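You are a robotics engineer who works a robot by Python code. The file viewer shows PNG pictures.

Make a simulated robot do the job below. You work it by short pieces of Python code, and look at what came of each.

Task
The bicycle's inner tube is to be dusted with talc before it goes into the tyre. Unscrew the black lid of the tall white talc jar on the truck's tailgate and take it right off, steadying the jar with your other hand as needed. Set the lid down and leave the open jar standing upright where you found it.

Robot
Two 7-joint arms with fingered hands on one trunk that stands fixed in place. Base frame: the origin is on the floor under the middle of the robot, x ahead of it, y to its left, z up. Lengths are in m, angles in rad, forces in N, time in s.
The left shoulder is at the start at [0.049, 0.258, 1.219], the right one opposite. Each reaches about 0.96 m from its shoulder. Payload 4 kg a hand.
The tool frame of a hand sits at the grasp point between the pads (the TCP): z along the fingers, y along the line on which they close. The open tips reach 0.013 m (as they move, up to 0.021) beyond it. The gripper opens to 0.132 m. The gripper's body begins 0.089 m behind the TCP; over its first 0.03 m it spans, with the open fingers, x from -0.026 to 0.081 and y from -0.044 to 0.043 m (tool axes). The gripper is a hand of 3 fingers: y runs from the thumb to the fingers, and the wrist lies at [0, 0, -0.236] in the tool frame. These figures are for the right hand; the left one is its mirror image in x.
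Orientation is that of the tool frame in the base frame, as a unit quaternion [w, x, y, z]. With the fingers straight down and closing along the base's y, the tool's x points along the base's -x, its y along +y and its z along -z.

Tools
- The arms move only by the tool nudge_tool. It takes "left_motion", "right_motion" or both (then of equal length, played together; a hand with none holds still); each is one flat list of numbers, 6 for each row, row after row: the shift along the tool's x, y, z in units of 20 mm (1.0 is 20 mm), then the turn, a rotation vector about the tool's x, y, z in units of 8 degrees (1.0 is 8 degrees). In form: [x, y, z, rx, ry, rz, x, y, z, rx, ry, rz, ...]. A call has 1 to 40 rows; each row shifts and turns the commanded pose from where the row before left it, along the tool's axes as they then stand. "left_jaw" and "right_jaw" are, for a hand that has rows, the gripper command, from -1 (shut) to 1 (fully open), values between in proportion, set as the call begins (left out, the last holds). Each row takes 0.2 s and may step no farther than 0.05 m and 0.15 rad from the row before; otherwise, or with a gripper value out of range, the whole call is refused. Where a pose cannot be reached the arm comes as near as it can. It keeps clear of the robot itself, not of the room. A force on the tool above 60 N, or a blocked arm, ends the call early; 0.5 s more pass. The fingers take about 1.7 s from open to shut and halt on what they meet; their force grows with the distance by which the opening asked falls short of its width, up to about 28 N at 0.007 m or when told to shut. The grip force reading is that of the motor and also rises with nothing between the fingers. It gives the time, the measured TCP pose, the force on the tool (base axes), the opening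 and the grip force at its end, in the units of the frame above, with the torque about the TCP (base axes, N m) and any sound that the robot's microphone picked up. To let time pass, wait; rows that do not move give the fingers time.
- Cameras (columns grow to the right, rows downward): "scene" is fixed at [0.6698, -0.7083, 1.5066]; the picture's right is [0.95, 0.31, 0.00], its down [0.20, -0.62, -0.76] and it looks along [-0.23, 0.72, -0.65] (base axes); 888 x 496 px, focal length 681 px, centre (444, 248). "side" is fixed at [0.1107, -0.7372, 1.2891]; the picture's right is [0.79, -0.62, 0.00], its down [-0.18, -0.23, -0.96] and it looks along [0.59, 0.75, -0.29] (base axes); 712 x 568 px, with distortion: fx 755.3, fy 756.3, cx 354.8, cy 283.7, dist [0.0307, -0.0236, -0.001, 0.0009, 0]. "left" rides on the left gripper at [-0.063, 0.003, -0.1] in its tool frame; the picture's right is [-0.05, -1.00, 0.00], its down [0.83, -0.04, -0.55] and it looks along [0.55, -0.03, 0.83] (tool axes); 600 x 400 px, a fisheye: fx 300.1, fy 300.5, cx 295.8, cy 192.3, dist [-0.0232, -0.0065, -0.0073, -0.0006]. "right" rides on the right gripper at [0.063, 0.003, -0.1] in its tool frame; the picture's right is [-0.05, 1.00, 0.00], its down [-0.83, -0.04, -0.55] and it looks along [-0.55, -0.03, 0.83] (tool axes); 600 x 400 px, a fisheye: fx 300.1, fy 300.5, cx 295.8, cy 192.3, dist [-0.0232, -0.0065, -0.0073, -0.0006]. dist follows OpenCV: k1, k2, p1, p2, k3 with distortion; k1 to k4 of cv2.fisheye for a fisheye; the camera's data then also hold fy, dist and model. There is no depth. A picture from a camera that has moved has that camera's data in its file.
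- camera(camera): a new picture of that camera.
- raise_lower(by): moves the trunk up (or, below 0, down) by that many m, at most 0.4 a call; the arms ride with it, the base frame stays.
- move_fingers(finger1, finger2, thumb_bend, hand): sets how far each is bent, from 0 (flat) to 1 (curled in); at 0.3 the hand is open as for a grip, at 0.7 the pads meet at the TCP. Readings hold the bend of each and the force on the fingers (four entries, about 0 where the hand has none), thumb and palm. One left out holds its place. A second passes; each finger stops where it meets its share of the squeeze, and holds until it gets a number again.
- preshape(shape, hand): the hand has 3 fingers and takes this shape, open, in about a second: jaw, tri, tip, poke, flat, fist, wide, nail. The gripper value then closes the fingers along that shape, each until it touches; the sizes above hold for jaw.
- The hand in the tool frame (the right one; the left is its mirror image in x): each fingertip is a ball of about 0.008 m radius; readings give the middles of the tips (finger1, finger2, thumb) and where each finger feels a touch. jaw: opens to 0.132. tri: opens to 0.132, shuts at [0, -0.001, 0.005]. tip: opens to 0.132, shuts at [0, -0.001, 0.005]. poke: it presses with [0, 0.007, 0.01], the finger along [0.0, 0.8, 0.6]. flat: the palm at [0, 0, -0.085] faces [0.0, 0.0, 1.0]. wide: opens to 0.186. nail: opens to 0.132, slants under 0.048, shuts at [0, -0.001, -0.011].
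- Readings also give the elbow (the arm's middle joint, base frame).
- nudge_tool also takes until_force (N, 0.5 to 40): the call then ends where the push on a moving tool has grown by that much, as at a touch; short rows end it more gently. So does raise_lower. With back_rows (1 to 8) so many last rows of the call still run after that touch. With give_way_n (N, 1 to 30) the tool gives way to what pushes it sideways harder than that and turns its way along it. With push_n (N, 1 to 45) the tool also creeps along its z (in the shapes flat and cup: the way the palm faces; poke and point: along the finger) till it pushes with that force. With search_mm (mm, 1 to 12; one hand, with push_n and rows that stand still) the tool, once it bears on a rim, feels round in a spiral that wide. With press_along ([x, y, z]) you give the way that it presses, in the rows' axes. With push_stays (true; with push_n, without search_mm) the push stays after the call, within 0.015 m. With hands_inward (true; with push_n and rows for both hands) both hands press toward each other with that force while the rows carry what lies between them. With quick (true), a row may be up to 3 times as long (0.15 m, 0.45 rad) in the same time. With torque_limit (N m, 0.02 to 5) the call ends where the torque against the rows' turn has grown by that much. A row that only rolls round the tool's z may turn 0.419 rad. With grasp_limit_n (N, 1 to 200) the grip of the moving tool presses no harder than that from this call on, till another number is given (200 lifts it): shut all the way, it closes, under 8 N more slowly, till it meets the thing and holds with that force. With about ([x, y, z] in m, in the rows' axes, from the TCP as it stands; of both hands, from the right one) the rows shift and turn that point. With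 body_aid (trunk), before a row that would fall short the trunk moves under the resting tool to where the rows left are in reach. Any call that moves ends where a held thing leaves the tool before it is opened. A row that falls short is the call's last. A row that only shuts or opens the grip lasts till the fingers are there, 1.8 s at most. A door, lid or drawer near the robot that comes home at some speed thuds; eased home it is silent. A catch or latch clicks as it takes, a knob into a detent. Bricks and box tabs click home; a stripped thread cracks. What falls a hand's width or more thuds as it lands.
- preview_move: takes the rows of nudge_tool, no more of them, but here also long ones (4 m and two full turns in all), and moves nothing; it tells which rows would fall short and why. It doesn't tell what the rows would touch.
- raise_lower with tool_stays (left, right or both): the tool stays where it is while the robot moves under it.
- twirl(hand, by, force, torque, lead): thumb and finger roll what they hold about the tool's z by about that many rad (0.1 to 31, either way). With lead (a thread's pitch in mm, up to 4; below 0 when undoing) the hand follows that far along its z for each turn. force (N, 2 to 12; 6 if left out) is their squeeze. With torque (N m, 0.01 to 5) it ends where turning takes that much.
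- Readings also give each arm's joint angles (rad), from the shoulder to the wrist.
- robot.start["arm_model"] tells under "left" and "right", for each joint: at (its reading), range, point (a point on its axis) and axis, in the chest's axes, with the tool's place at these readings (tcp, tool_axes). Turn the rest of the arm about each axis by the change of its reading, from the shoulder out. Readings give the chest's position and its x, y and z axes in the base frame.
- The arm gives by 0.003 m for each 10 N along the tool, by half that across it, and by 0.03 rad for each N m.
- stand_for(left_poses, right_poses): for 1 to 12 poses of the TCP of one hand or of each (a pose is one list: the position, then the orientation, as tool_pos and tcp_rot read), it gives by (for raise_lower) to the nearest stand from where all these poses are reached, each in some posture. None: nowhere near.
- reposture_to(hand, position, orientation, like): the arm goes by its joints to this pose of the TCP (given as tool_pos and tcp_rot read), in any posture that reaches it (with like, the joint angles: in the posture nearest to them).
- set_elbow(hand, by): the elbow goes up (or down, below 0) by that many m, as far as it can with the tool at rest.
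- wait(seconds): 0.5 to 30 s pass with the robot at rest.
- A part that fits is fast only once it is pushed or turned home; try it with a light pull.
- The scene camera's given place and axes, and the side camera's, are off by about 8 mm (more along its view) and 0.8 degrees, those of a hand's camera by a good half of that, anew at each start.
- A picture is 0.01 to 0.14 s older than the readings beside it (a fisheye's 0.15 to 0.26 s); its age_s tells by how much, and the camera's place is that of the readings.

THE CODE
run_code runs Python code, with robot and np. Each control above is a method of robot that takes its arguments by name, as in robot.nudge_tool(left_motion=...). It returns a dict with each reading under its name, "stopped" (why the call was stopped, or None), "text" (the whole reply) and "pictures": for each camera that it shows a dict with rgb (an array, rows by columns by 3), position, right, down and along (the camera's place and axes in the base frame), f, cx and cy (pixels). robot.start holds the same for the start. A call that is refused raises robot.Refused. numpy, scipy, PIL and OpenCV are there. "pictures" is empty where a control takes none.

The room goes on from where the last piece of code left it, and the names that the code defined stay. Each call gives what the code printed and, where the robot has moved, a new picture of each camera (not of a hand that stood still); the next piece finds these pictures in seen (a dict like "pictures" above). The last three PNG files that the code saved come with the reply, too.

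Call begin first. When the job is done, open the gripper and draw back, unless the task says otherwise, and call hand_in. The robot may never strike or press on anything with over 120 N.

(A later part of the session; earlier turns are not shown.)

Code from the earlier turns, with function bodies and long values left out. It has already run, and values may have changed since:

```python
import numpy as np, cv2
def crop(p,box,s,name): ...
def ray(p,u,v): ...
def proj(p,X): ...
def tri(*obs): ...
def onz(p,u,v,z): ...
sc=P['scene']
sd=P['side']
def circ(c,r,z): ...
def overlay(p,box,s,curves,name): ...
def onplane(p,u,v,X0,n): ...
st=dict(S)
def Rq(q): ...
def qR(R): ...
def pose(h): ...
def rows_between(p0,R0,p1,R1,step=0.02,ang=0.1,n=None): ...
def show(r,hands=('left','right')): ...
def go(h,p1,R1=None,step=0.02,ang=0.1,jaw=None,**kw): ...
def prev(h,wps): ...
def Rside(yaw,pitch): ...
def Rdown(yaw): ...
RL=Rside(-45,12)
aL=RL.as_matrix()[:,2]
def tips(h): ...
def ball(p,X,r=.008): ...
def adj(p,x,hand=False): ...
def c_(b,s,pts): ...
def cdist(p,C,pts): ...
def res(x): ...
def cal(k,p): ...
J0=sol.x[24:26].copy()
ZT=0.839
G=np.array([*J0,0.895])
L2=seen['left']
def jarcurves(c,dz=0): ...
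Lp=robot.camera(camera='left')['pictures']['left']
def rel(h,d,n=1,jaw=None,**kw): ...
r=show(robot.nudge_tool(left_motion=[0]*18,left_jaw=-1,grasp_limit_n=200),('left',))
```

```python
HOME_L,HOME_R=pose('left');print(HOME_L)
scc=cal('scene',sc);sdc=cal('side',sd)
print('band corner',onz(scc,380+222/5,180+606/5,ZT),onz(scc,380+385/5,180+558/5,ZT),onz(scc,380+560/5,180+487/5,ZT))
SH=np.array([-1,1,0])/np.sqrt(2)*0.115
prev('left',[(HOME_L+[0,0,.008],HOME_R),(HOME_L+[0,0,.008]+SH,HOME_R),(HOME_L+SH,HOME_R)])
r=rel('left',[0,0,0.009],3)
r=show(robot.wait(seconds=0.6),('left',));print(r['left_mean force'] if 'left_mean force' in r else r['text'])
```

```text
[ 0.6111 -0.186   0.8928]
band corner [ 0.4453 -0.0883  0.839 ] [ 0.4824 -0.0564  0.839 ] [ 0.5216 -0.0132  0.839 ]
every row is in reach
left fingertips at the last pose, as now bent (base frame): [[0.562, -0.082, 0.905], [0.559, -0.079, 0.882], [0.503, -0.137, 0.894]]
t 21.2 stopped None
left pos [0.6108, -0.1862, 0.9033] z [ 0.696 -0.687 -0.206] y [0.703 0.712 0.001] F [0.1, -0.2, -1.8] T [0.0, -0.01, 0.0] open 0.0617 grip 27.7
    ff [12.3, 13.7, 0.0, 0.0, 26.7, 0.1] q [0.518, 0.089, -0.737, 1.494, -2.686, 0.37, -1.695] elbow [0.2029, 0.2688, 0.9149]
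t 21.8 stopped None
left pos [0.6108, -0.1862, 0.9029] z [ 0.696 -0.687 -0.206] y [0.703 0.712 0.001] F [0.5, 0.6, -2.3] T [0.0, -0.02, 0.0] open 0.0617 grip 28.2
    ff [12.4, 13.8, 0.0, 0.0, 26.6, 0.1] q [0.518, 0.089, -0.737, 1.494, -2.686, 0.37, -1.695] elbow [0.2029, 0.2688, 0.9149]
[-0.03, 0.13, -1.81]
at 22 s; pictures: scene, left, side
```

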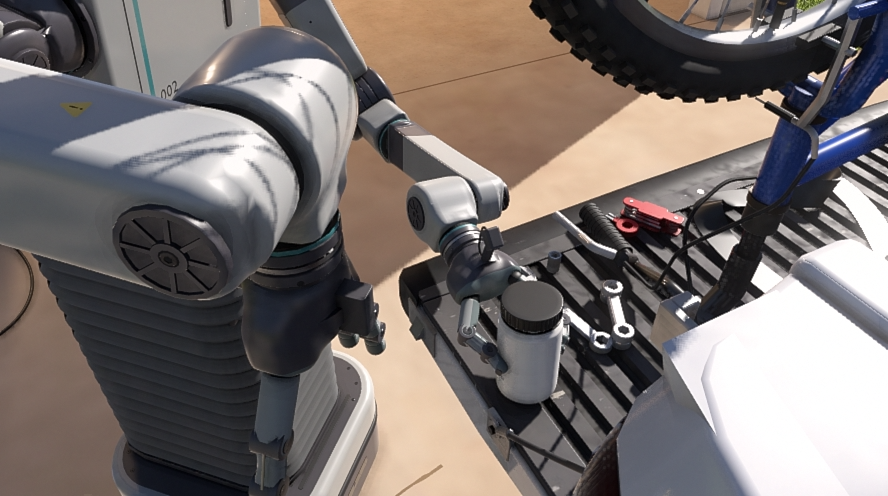

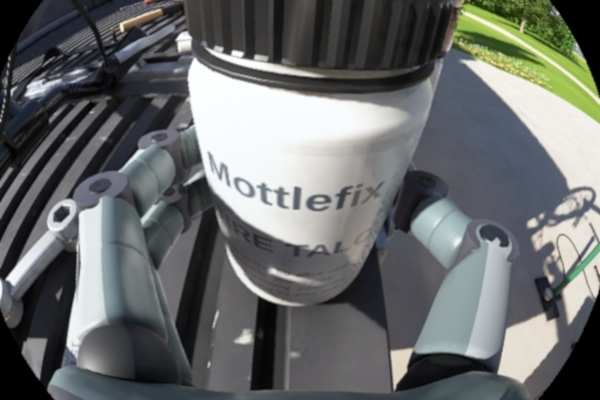

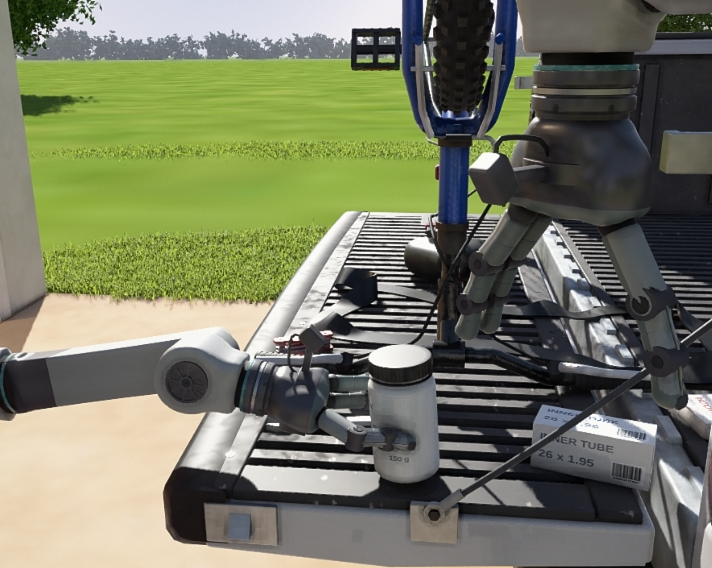

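```python
A=seen['left']['rgb']
print(st['left_fingertips'],st.get('left_touch'))
r=show(robot.wait(seconds=1.5),('left',));print(r['left_fingertips'],r.get('left_touch'))
B=robot.camera(camera='left')['pictures']['left']['rgb']
def flow(A,B,pts,w=18):
    a=cv2.cvtColor(A,cv2.COLOR_RGB2GRAY);b=cv2.cvtColor(B,cv2.COLOR_RGB2GRAY)
    p=np.array(pts,np.float32).reshape(-1,1,2);q,s,e=cv2.calcOpticalFlowPyrLK(a,b,p,None,winSize=(2*w+1,2*w+1),maxLevel=2)
    return (q-p)[:,0]
print(flow(A,B,[(300,200),(250,185),(350,195),(300,70),(330,255)]))
```

```text
[[-0.0117, 0.0381, 0.0049], [0.0117, 0.0387, 0.0047], [-0.0007, -0.0409, 0.0036]] [[-0.0112, 0.033, 0.0025], [0.011, 0.034, 0.0058], [-0.0005, -0.0366, 0.0037]]
t 23.3 stopped None
left pos [0.6108, -0.1862, 0.9029] z [ 0.695 -0.689 -0.206] y [0.704 0.71  0.   ] F [0.7, 0.2, -1.7] T [0.02, 0.01, 0.0] open 0.0617 grip 28.4
    ff [12.4, 13.7, 0.0, 0.0, 26.6, 0.0] q [0.518, 0.089, -0.737, 1.494, -2.686, 0.37, -1.695] elbow [0.2029, 0.2688, 0.9149]
[[-0.0117, 0.0381, 0.0049], [0.0117, 0.0387, 0.0047], [-0.0007, -0.0409, 0.0036]] [[-0.011, 0.0333, 0.0027], [0.0113, 0.0341, 0.0059], [0.0009, -0.0359, 0.0038]]
[[-0.0006  0.0375]
 [ 0.0372  0.0427]
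 [ 0.1619  0.001 ]
 [ 0.8447  0.112 ]
 [-0.0078  0.2737]]
at 23 s; pictures: scene, side
```

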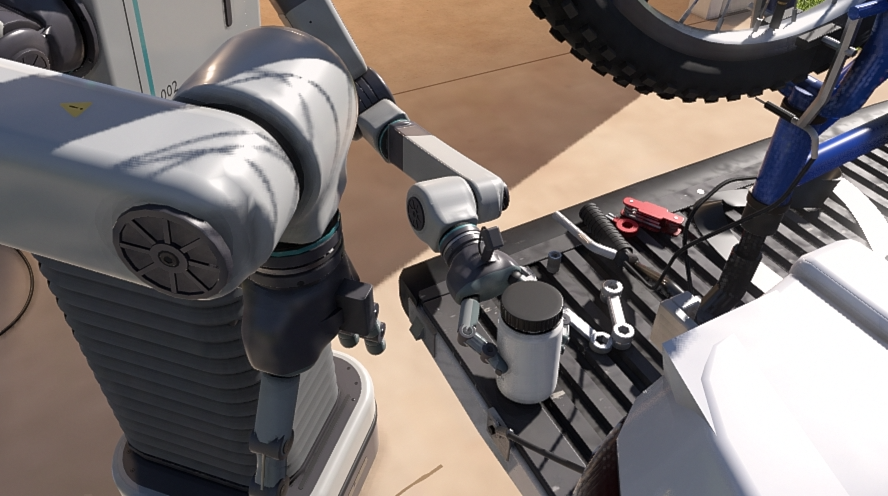

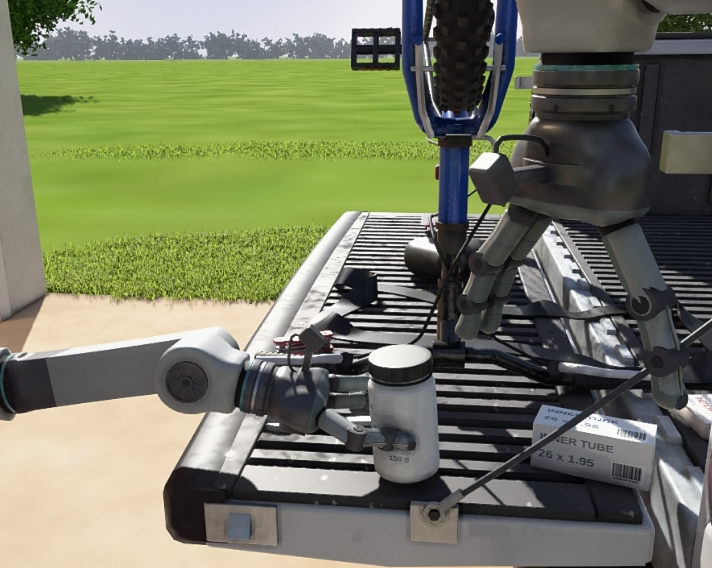

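```python
WK=HOME_L+SH
r=go('left',WK+[0,0,0.010],Rside(-45,15),step=0.01)
r=rel('left',[0,0,-0.014],14,until_force=2.5)
r=show(robot.wait(seconds=0.5),('left',));print(r['left_mean force'])
```

```text
t 26.1 stopped None
left pos [0.529, -0.1033, 0.9033] z [ 0.682 -0.686 -0.254] y [ 0.708  0.706 -0.005] F [-0.1, -0.4, -2.4] T [-0.01, -0.04, 0.02] open 0.0617 grip 28.4
    ff [12.5, 13.8, 0.0, 0.0, 26.7, 0.1] q [0.284, 0.316, -0.66, 1.885, -2.67, 0.497, -1.676] elbow [0.1301, 0.3447, 0.8993]
t 28.8 stopped stopped in row 11 (left hand): the force on the tool changed by as much as was asked; the commanded pose now lies on the row's line, as far along as the tool got
left pos [0.5298, -0.1046, 0.8961] z [ 0.682 -0.686 -0.254] y [ 0.708  0.706 -0.005] F [0.9, -0.9, -0.1] T [0.02, -0.01, 0.0] open 0.0617 grip 28.5
    ff [12.8, 13.9, 0.0, 0.1, 27.0, 0.0] q [0.286, 0.318, -0.67, 1.868, -2.669, 0.476, -1.679] elbow [0.1319, 0.3444, 0.8953]
t 29.3 stopped None
left pos [0.5298, -0.1046, 0.8962] z [ 0.683 -0.684 -0.256] y [ 0.707  0.707 -0.004] F [0.7, -1.0, -0.4] T [0.03, -0.03, 0.01] open 0.0617 grip 27.7
    ff [12.8, 13.9, 0.0, 0.0, 26.9, 0.1] q [0.286, 0.318, -0.668, 1.868, -2.669, 0.476, -1.679] elbow [0.1271, 0.3469, 0.8972]
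[0.09, -0.34, -0.01]
at 29 s; pictures: scene, left, side
```

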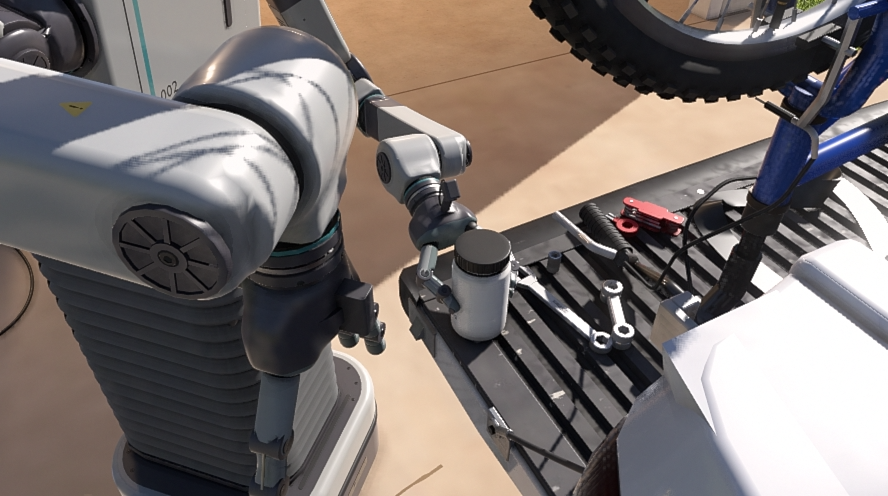

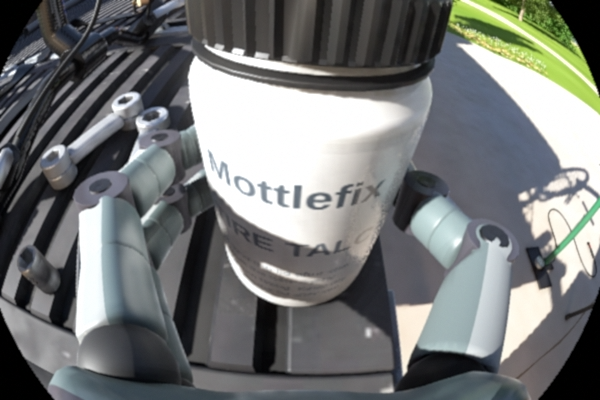

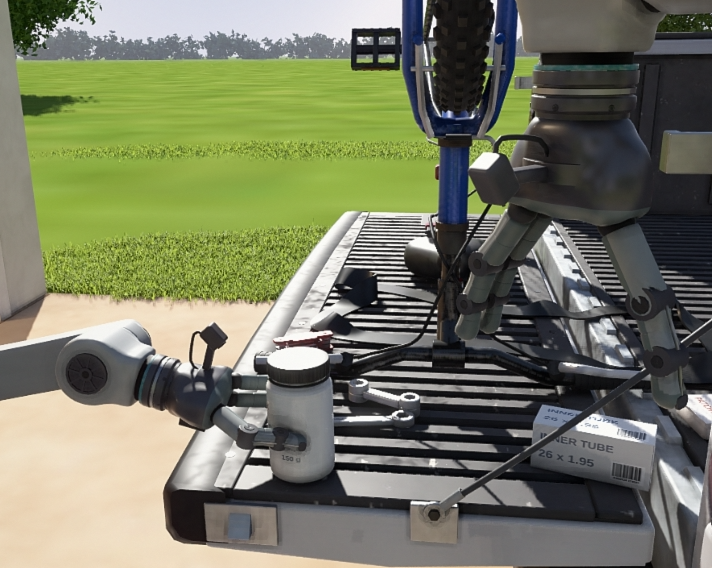

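```python
r=show(robot.nudge_tool(left_motion=[0]*12,left_jaw=-1,grasp_limit_n=4),('left',))
r=show(robot.nudge_tool(left_motion=[0]*6,left_jaw=0.45),('left',))
p,R=pose('left');Y=R.as_matrix()[:,1]
for uv in [(197,433),(179,424),(100,405),(215,322)]:
    X=onplane(sdc,*uv,p-0.01*Y,Y);print(uv,X,R.inv().apply(X-p))
sidep=robot.camera(camera='side')['pictures']['side'];scp=robot.camera(camera='scene')['pictures']['scene']
J1=J0+SH[:2]
overlay(cal('side',sidep),(140,300,380,520),5,jarcurves(J1),'a.png')
overlay(cal('scene',scp),(380,160,580,360),5,jarcurves(J1),'b.png')
```

```text
t 30.2 stopped None
left pos [0.5299, -0.1045, 0.8961] z [ 0.683 -0.685 -0.255] y [ 0.707  0.707 -0.004] F [-0.1, -0.9, -0.7] T [0.01, -0.01, -0.01] open 0.0641 grip 5.7
    ff [4.2, 4.6, 0.1, 0.0, 8.2, 0.0] q [0.286, 0.319, -0.67, 1.868, -2.669, 0.476, -1.679] elbow [0.1284, 0.346, 0.898]
t 31.7 stopped None
left pos [0.5297, -0.1045, 0.8963] z [ 0.682 -0.686 -0.254] y [ 0.708  0.706 -0.005] F [0.7, -0.1, 0.2] T [0.0, 0.01, 0.02] open 0.095 grip 0.1
    ff [0.0, 0.0, 0.0, 0.0, 0.0, 0.0] q [0.286, 0.318, -0.67, 1.868, -2.667, 0.475, -1.679] elbow [0.1285, 0.3457, 0.8995]
(197, 433) [ 0.4392 -0.028   0.8819] [ 0.044  -0.01   -0.1105]
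(179, 424) [ 0.4251 -0.0138  0.8919] [ 0.0394 -0.01   -0.1324]
(100, 405) [0.3615 0.0502 0.9107] [ 0.0442 -0.01   -0.2245]
(215, 322) [ 0.46   -0.0478  1.0142] [-0.0913 -0.01   -0.1164]
at 32 s; pictures: scene, left, side, a.png, b.png
```

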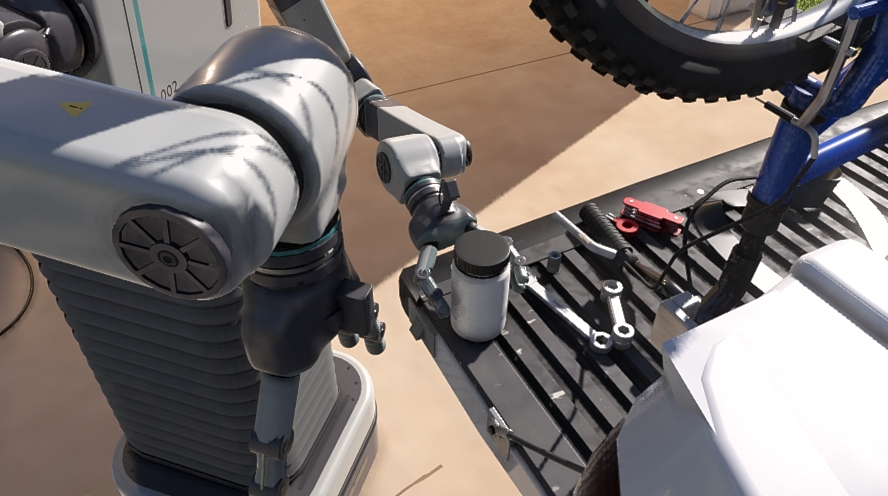

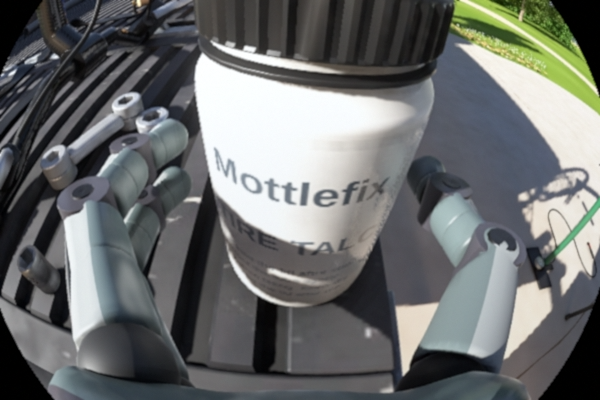

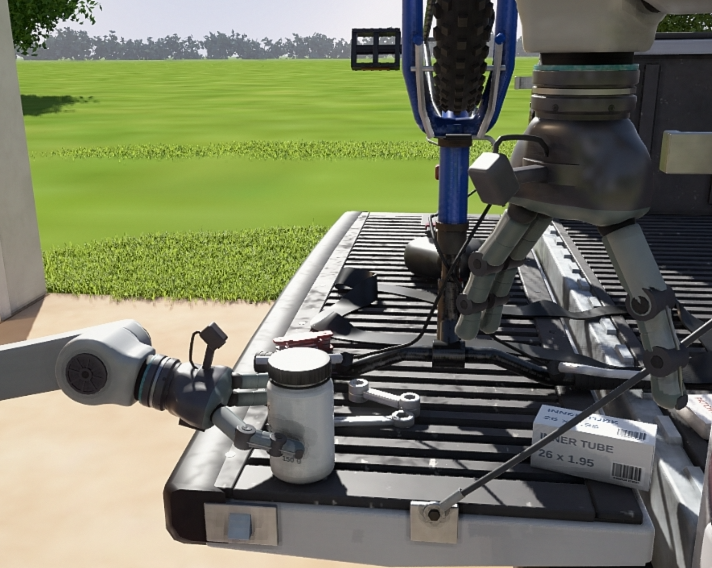

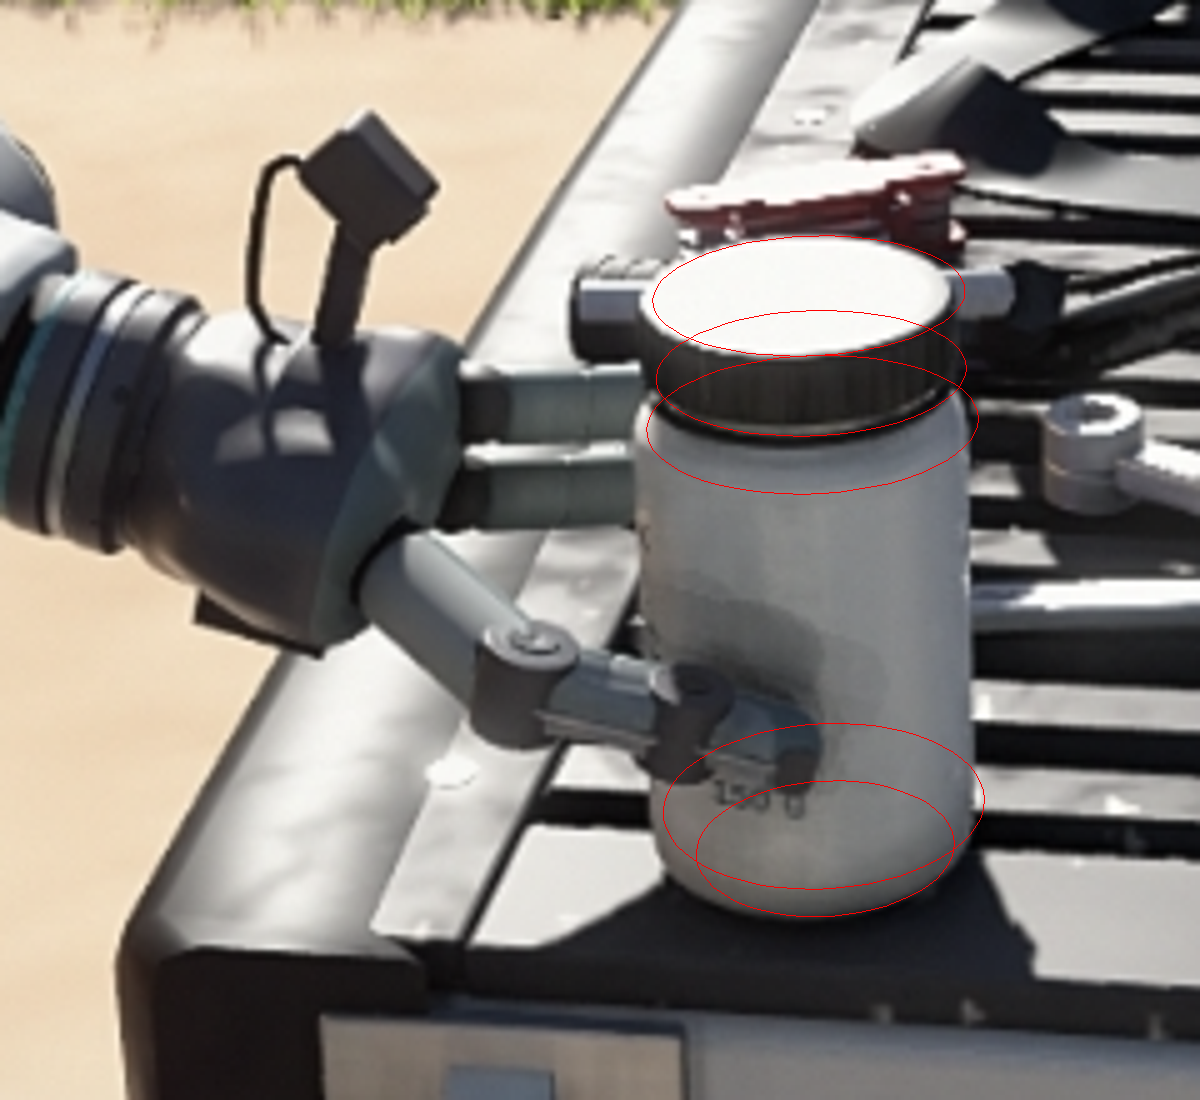

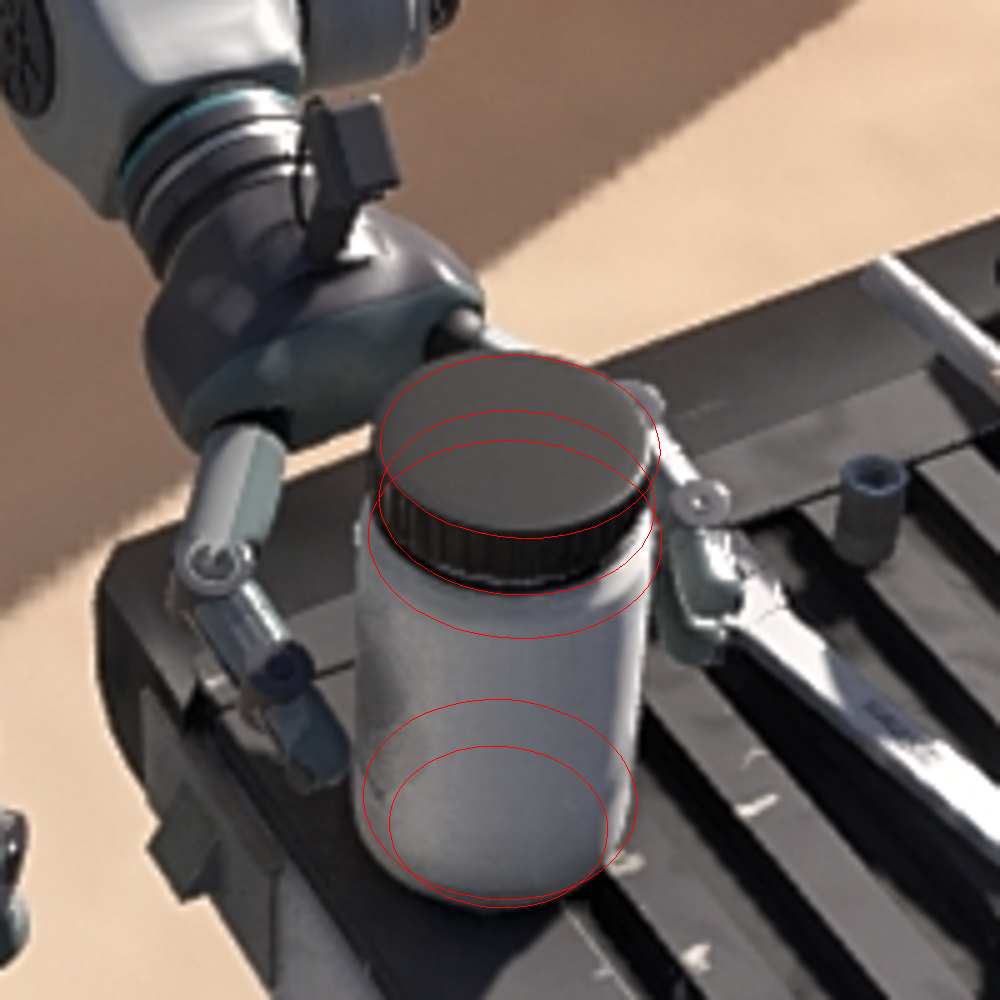

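```python
J1=np.array([0.5272,-0.1065])
RL2=Rside(-45,3);a2=RL2.as_matrix()[:,2];y2=RL2.as_matrix()[:,1]
G2=np.array([*J1,0.902])-0.0035*a2+0.001*y2
prev('left',[(G2,RL2),(G2-SH+[0,0,0.008],RL2),(G2-SH,RL2),(G2-SH-0.09*a2+[0,0,0.01],RL2)])
r=go('left',G2,RL2,step=0.003,ang=0.03,until_force=4)
print(G2,(pose('left')[0]-G2)@RL2.as_matrix())
```

```text
every row is in reach
left fingertips at the last pose, as now bent (base frame): [[0.586, -0.086, 0.927], [0.586, -0.085, 0.903], [0.507, -0.165, 0.915]]
t 33.5 stopped None
left pos [0.5257, -0.1037, 0.9011] z [ 0.709 -0.702 -0.059] y [0.704 0.711 0.003] F [-0.7, -0.4, 0.1] T [0.0, 0.03, 0.04] open 0.0951 grip 0.0
    ff [0.0, 0.0, 0.0, 0.0, 0.0, 0.0] q [0.25, 0.346, -0.714, 1.785, -2.527, 0.147, -1.84] elbow [0.112, 0.3511, 0.8984]
[ 0.5254 -0.1033  0.9022] [ 0.0011 -0.0001  0.0005]
at 33 s; pictures: scene, left, side
```

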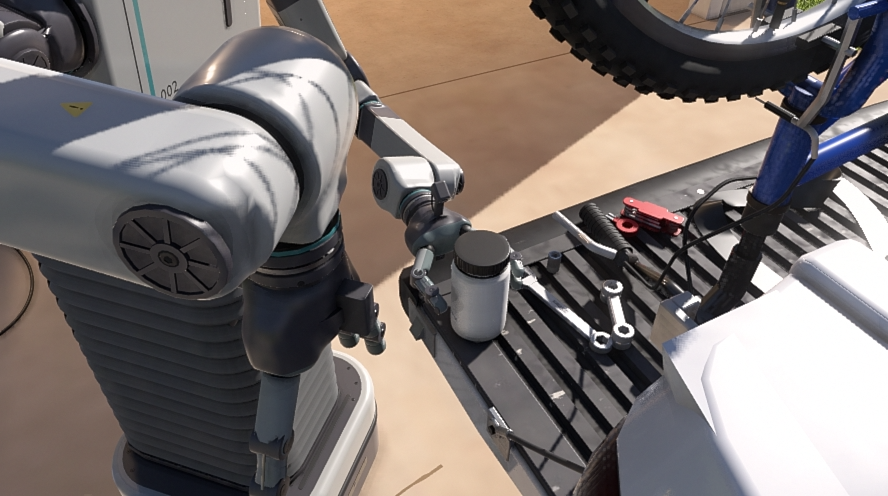

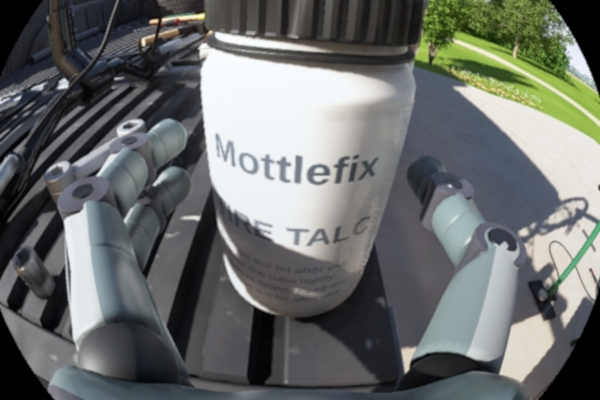

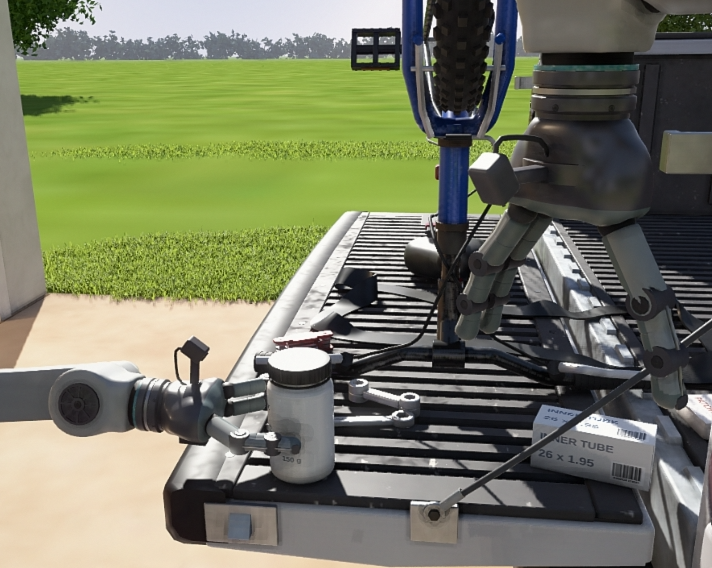

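```python
r=show(robot.nudge_tool(left_motion=[0]*18,left_jaw=-1,grasp_limit_n=6),('left',))
r=show(robot.nudge_tool(left_motion=[0]*18,left_jaw=-1,grasp_limit_n=200),('left',));print(r['left_fingertips'],r.get('left_touch'))
prev('right',[([0.41,-0.37,1.07],Rdown(0)),([0.44,-0.20,1.04],Rdown(-10)),([*J1,1.015],Rdown(-20)),([*J1,0.967],Rdown(-20)),([*J1,0.967],Rdown(100)),([*J1,0.967],Rdown(250))])
r=go('right',[0.41,-0.37,1.07],Rdown(0))
r=go('right',[0.44,-0.20,1.04],Rdown(-10))
```

```text
t 35.7 stopped None
left pos [0.5257, -0.1038, 0.9011] z [ 0.71  -0.701 -0.06 ] y [0.703 0.711 0.004] F [-0.1, 0.5, 0.1] T [0.0, 0.07, 0.0] open 0.0652 grip 6.2
    ff [2.8, 2.8, 0.0, 0.1, 5.3, 0.0] q [0.251, 0.346, -0.714, 1.785, -2.527, 0.145, -1.84] elbow [0.112, 0.3511, 0.8984]
t 36.4 stopped None
left pos [0.5257, -0.1038, 0.9011] z [ 0.709 -0.703 -0.058] y [0.704 0.71  0.004] F [-0.7, -0.8, 0.9] T [-0.03, -0.01, -0.01] open 0.0629 grip 27.5
    ff [13.7, 13.1, 0.1, 0.0, 27.0, 0.1] q [0.251, 0.346, -0.714, 1.785, -2.527, 0.145, -1.84] elbow [0.112, 0.3511, 0.8984]
[[-0.0122, 0.0384, 0.0052], [0.0125, 0.0393, 0.0049], [-0.0006, -0.0413, 0.0033]] [[-0.0119, 0.0332, 0.006], [0.0117, 0.0333, 0.0058], [-0.0004, -0.037, 0.0028]]
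every row is in reach
right fingertips at the last pose, as now bent (base frame): [[0.601, -0.12, 0.964], [0.592, -0.143, 0.964], [0.456, -0.081, 0.965]]
t 38.8 stopped None
right pos [0.4101, -0.3697, 1.0721] z [-0.002  0.002 -1.   ] y [0.    1.    0.002] F [0.1, 0.2, 0.4] T [-0.02, 0.01, 0.0] open 0.132 grip 0.1
    ff [0.1, 0.1, 0.1, 0.0, 0.0, 0.0] q [0.054, 2.075, 0.051, 2.025, -1.119, 1.34, 2.0] elbow [0.091, -0.5542, 1.3834]
t 41.2 stopped None
right pos [0.4393, -0.1998, 1.0391] z [ 0.001 -0.006 -1.   ] y [ 0.173  0.985 -0.006] F [0.5, 0.6, 0.2] T [-0.02, -0.01, 0.02] open 0.132 grip 0.1
    ff [0.0, 0.1, 0.0, 0.0, 0.0, 0.0] q [-0.506, 2.409, 0.593, 2.0, -1.03, 1.147, 2.552] elbow [0.2254, -0.4733, 1.4162]
at 41 s; pictures: scene, right, left, side
```

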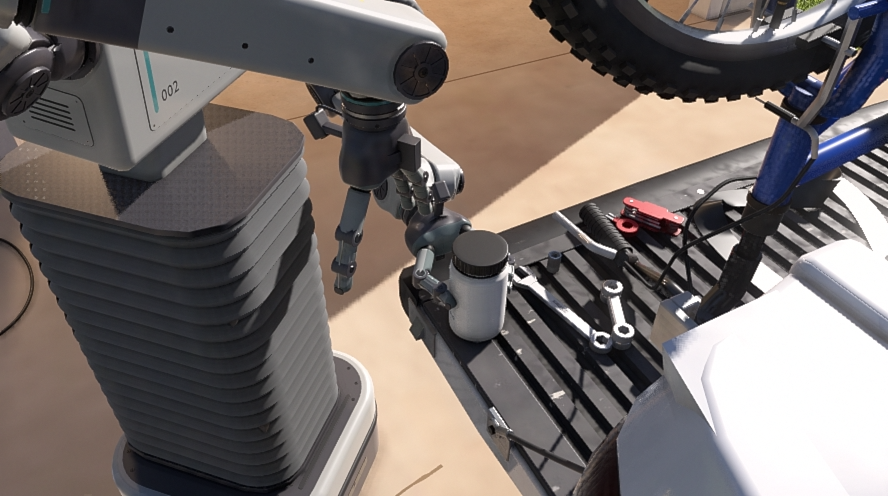

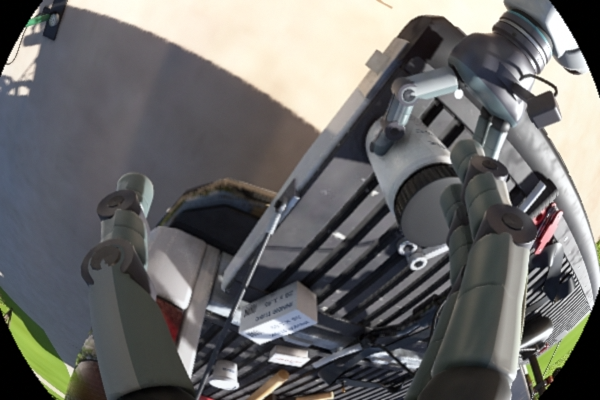

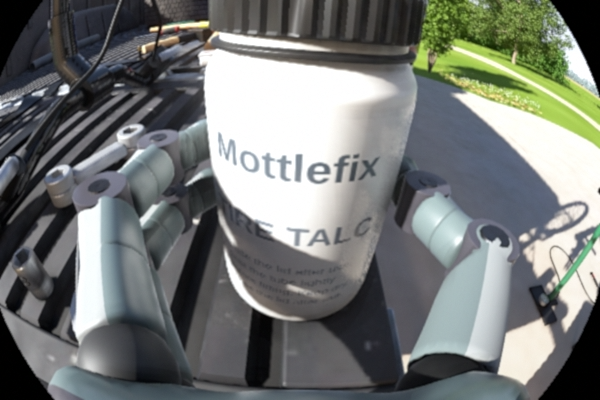

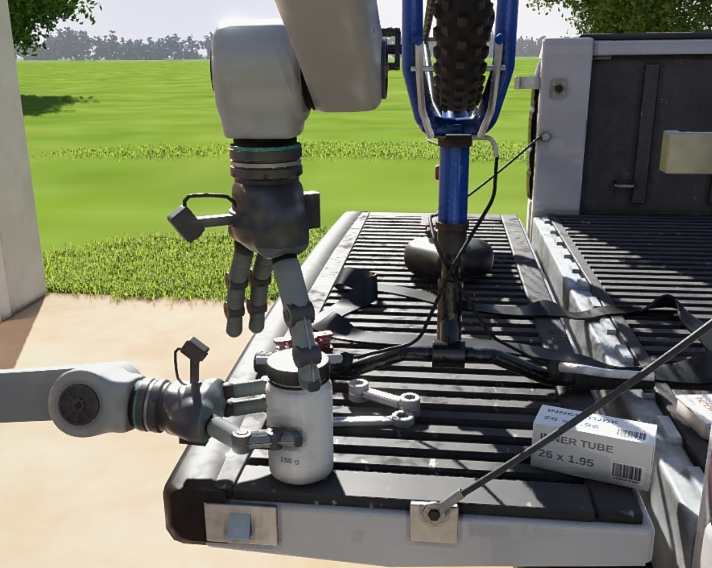

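```python
J1=np.array([0.5262,-0.1068])
r=go('right',[*J1,1.015],Rdown(-10),step=0.012,jaw=0.5,until_force=5)
Rp=robot.camera(camera='right')['pictures']['right'];sidep=robot.camera(camera='side')['pictures']['side'];scp=robot.camera(camera='scene')['pictures']['scene']
TR=tips('right');print(TR)
overlay(cal('right',Rp),(100,60,500,340),3,jarcurves(J1)[:2]+[ball(Rp,t) for t in TR],'a.png')
overlay(cal('side',sidep),(200,270,400,470),5,jarcurves(J1)[:2]+[ball(sd,t) for t in TR],'b.png')
overlay(cal('scene',scp),(380,160,580,360),5,jarcurves(J1)[:2]+[ball(sc,t) for t in TR],'c.png')
```

```text
t 47.2 stopped None
right pos [0.5257, -0.1059, 1.0148] z [-0.001  0.006 -1.   ] y [0.171 0.985 0.006] F [0.9, -0.1, 0.4] T [0.0, 0.0, 0.0] open 0.0956 grip 0.1
    ff [0.0, 0.0, 0.0, 0.1, 0.0, 0.0] q [-1.047, 2.555, 1.138, 1.618, -1.239, 1.358, 2.669] elbow [0.3294, -0.4197, 1.3197]
[[ 0.5236 -0.0478  1.0102]
 [ 0.5477 -0.0521  1.0098]
 [ 0.5157 -0.1643  1.0103]]
at 47 s; pictures: scene, right, side, a.png, b.png, c.png
```

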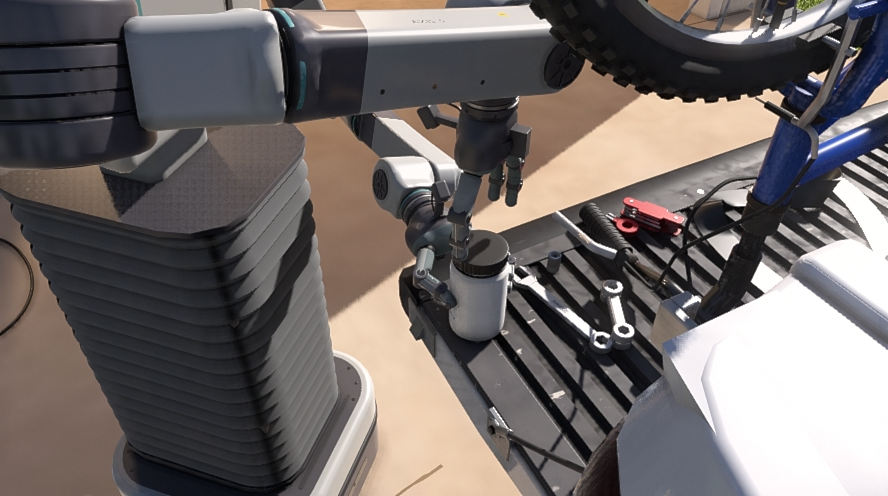

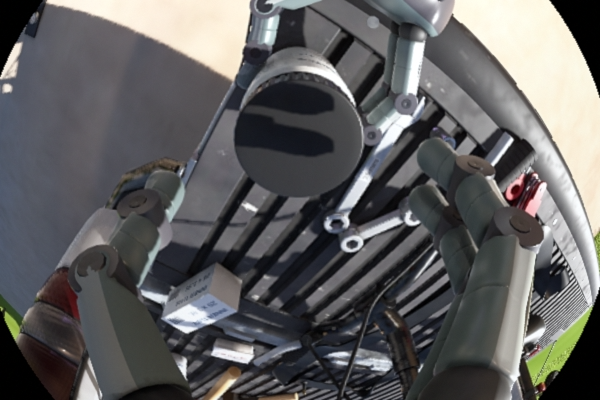

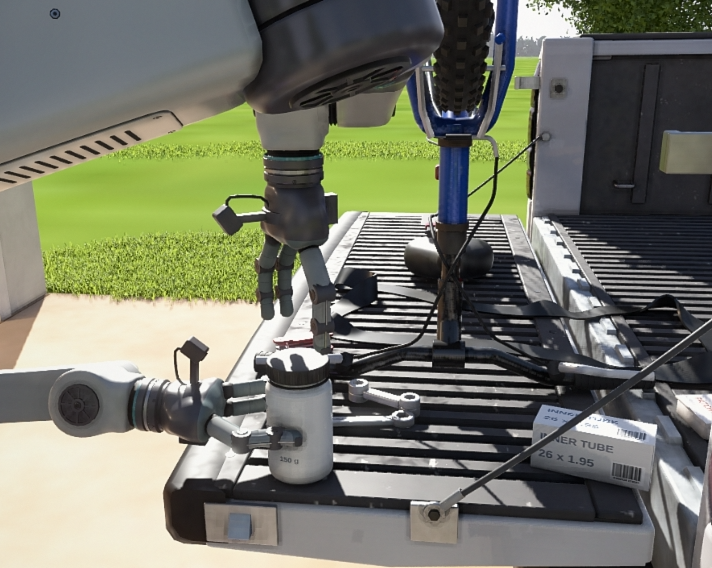

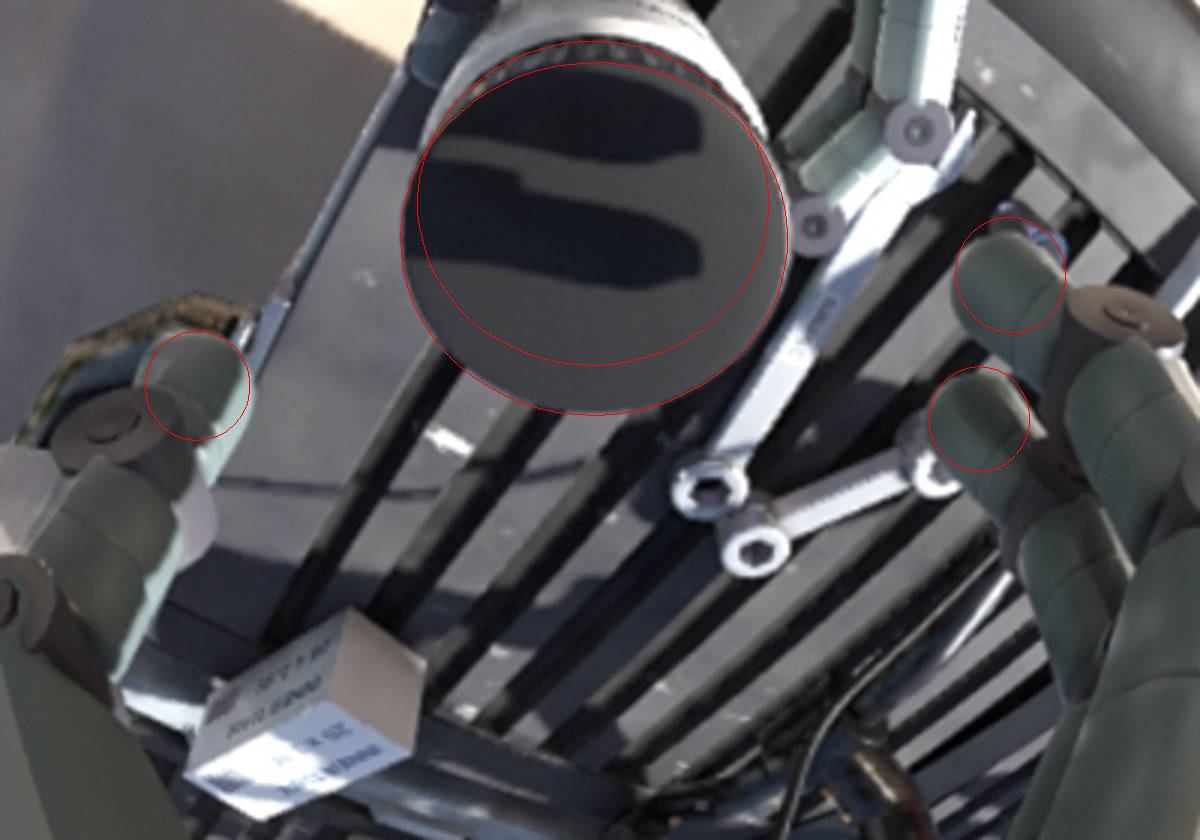

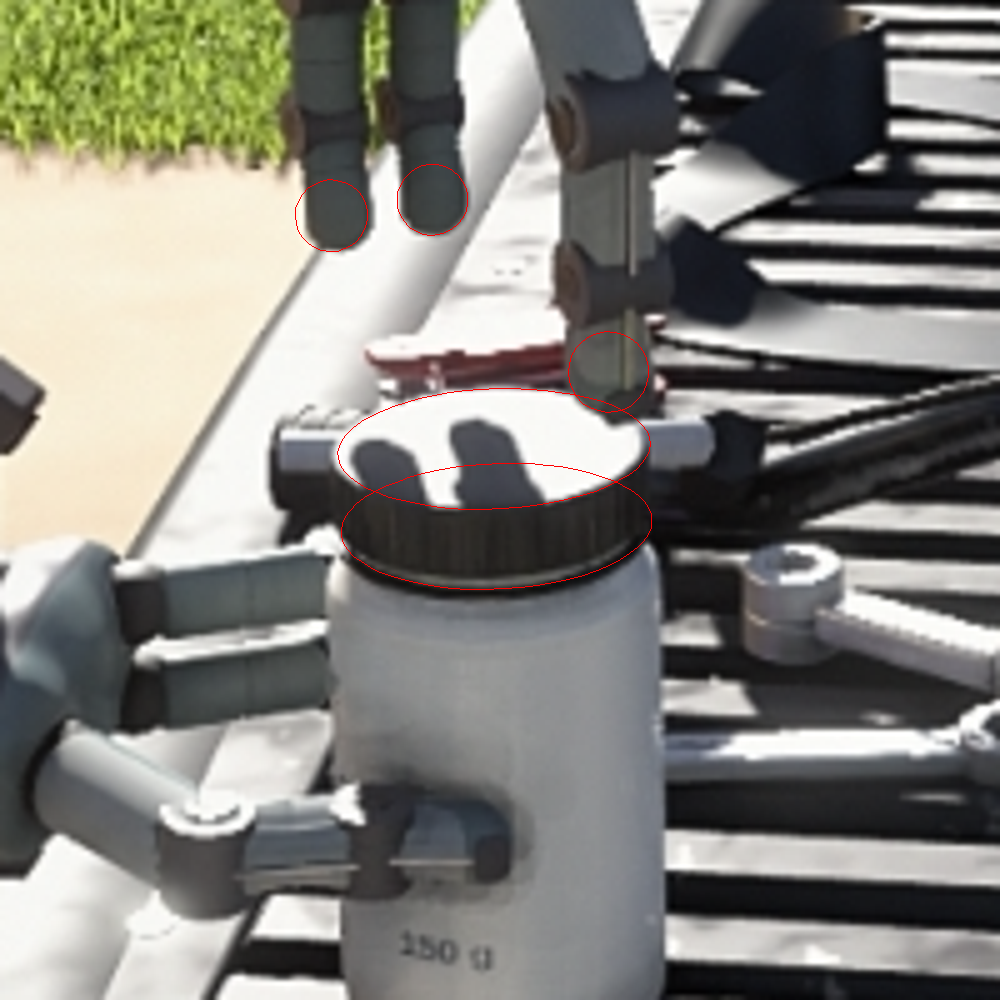

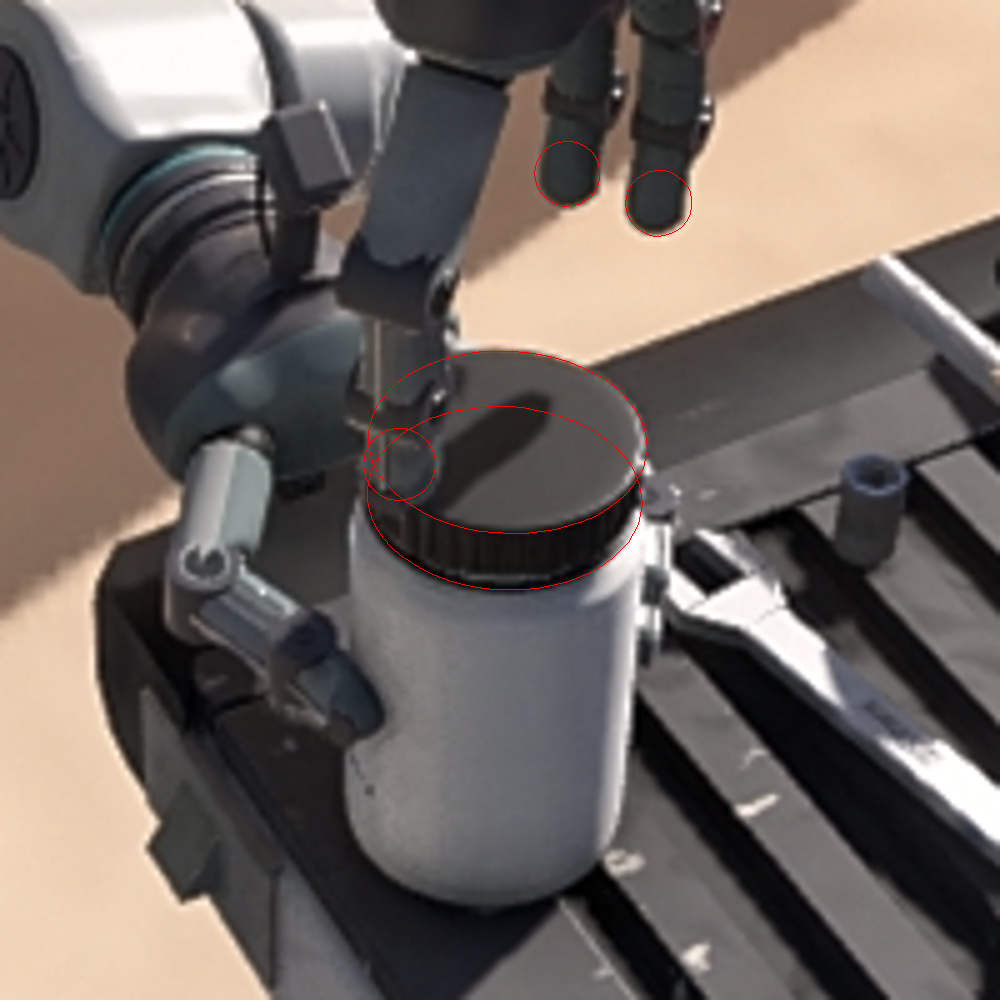

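```python
J1=np.array([0.5260,-0.1068])
r=go('right',[*J1,0.969],Rdown(-10),step=0.006,until_force=4)
if not r['stopped']:
    r=show(robot.nudge_tool(right_motion=[0]*18,right_jaw=-1,grasp_limit_n=6));print(r['right_fingertips'],r.get('right_touch'),r['right_mean force'],r['left_mean force'])
sidep=robot.camera(camera='side')['pictures']['side'];crop(sidep,(200,290,400,490),5,'a.png')
```

```text
t 49.5 stopped None
right pos [0.5265, -0.1084, 0.9698] z [ 0.002 -0.    -1.   ] y [0.171 0.985 0.   ] F [0.0, 0.0, 0.8] T [0.01, 0.01, 0.0] open 0.0956 grip 0.1
    ff [0.1, 0.0, 0.0, 0.1, 0.0, 0.0] q [-1.168, 2.552, 1.169, 1.613, -1.342, 1.326, 2.693] elbow [0.3379, -0.4253, 1.2912]
t 52.1 stopped None
left pos [0.5252, -0.1035, 0.9002] z [ 0.708 -0.704 -0.058] y [0.705 0.709 0.002] F [-0.1, 0.2, -0.9] T [-0.01, -0.02, 0.0] open 0.0628 grip 27.7
    ff [13.9, 13.5, 0.0, 0.1, 27.4, 0.0] q [0.251, 0.346, -0.714, 1.787, -2.532, 0.145, -1.834] elbow [0.1147, 0.3552, 0.8973]
right pos [0.5264, -0.108, 0.9693] z [ 0.002 -0.    -1.   ] y [0.173 0.985 0.   ] F [-0.4, 0.2, 0.0] T [0.0, 0.01, -0.01] open 0.0615 grip 6.0
    ff [3.0, 2.9, 0.1, 0.1, 5.3, 0.0] q [-1.168, 2.552, 1.168, 1.614, -1.342, 1.325, 2.693] elbow [0.3379, -0.4253, 1.2912]
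[[0.0123, 0.0404, 0.0049], [-0.0114, 0.0398, 0.0053], [-0.0004, -0.0377, 0.0037]] [[0.0094, 0.035, 0.005], [-0.0095, 0.0343, 0.005], [-0.002, -0.0316, 0.0045]] [0.38, 0.26, 0.17] [0.03, -0.16, 0.15]
at 52 s; pictures: scene, right, side, a.png
```

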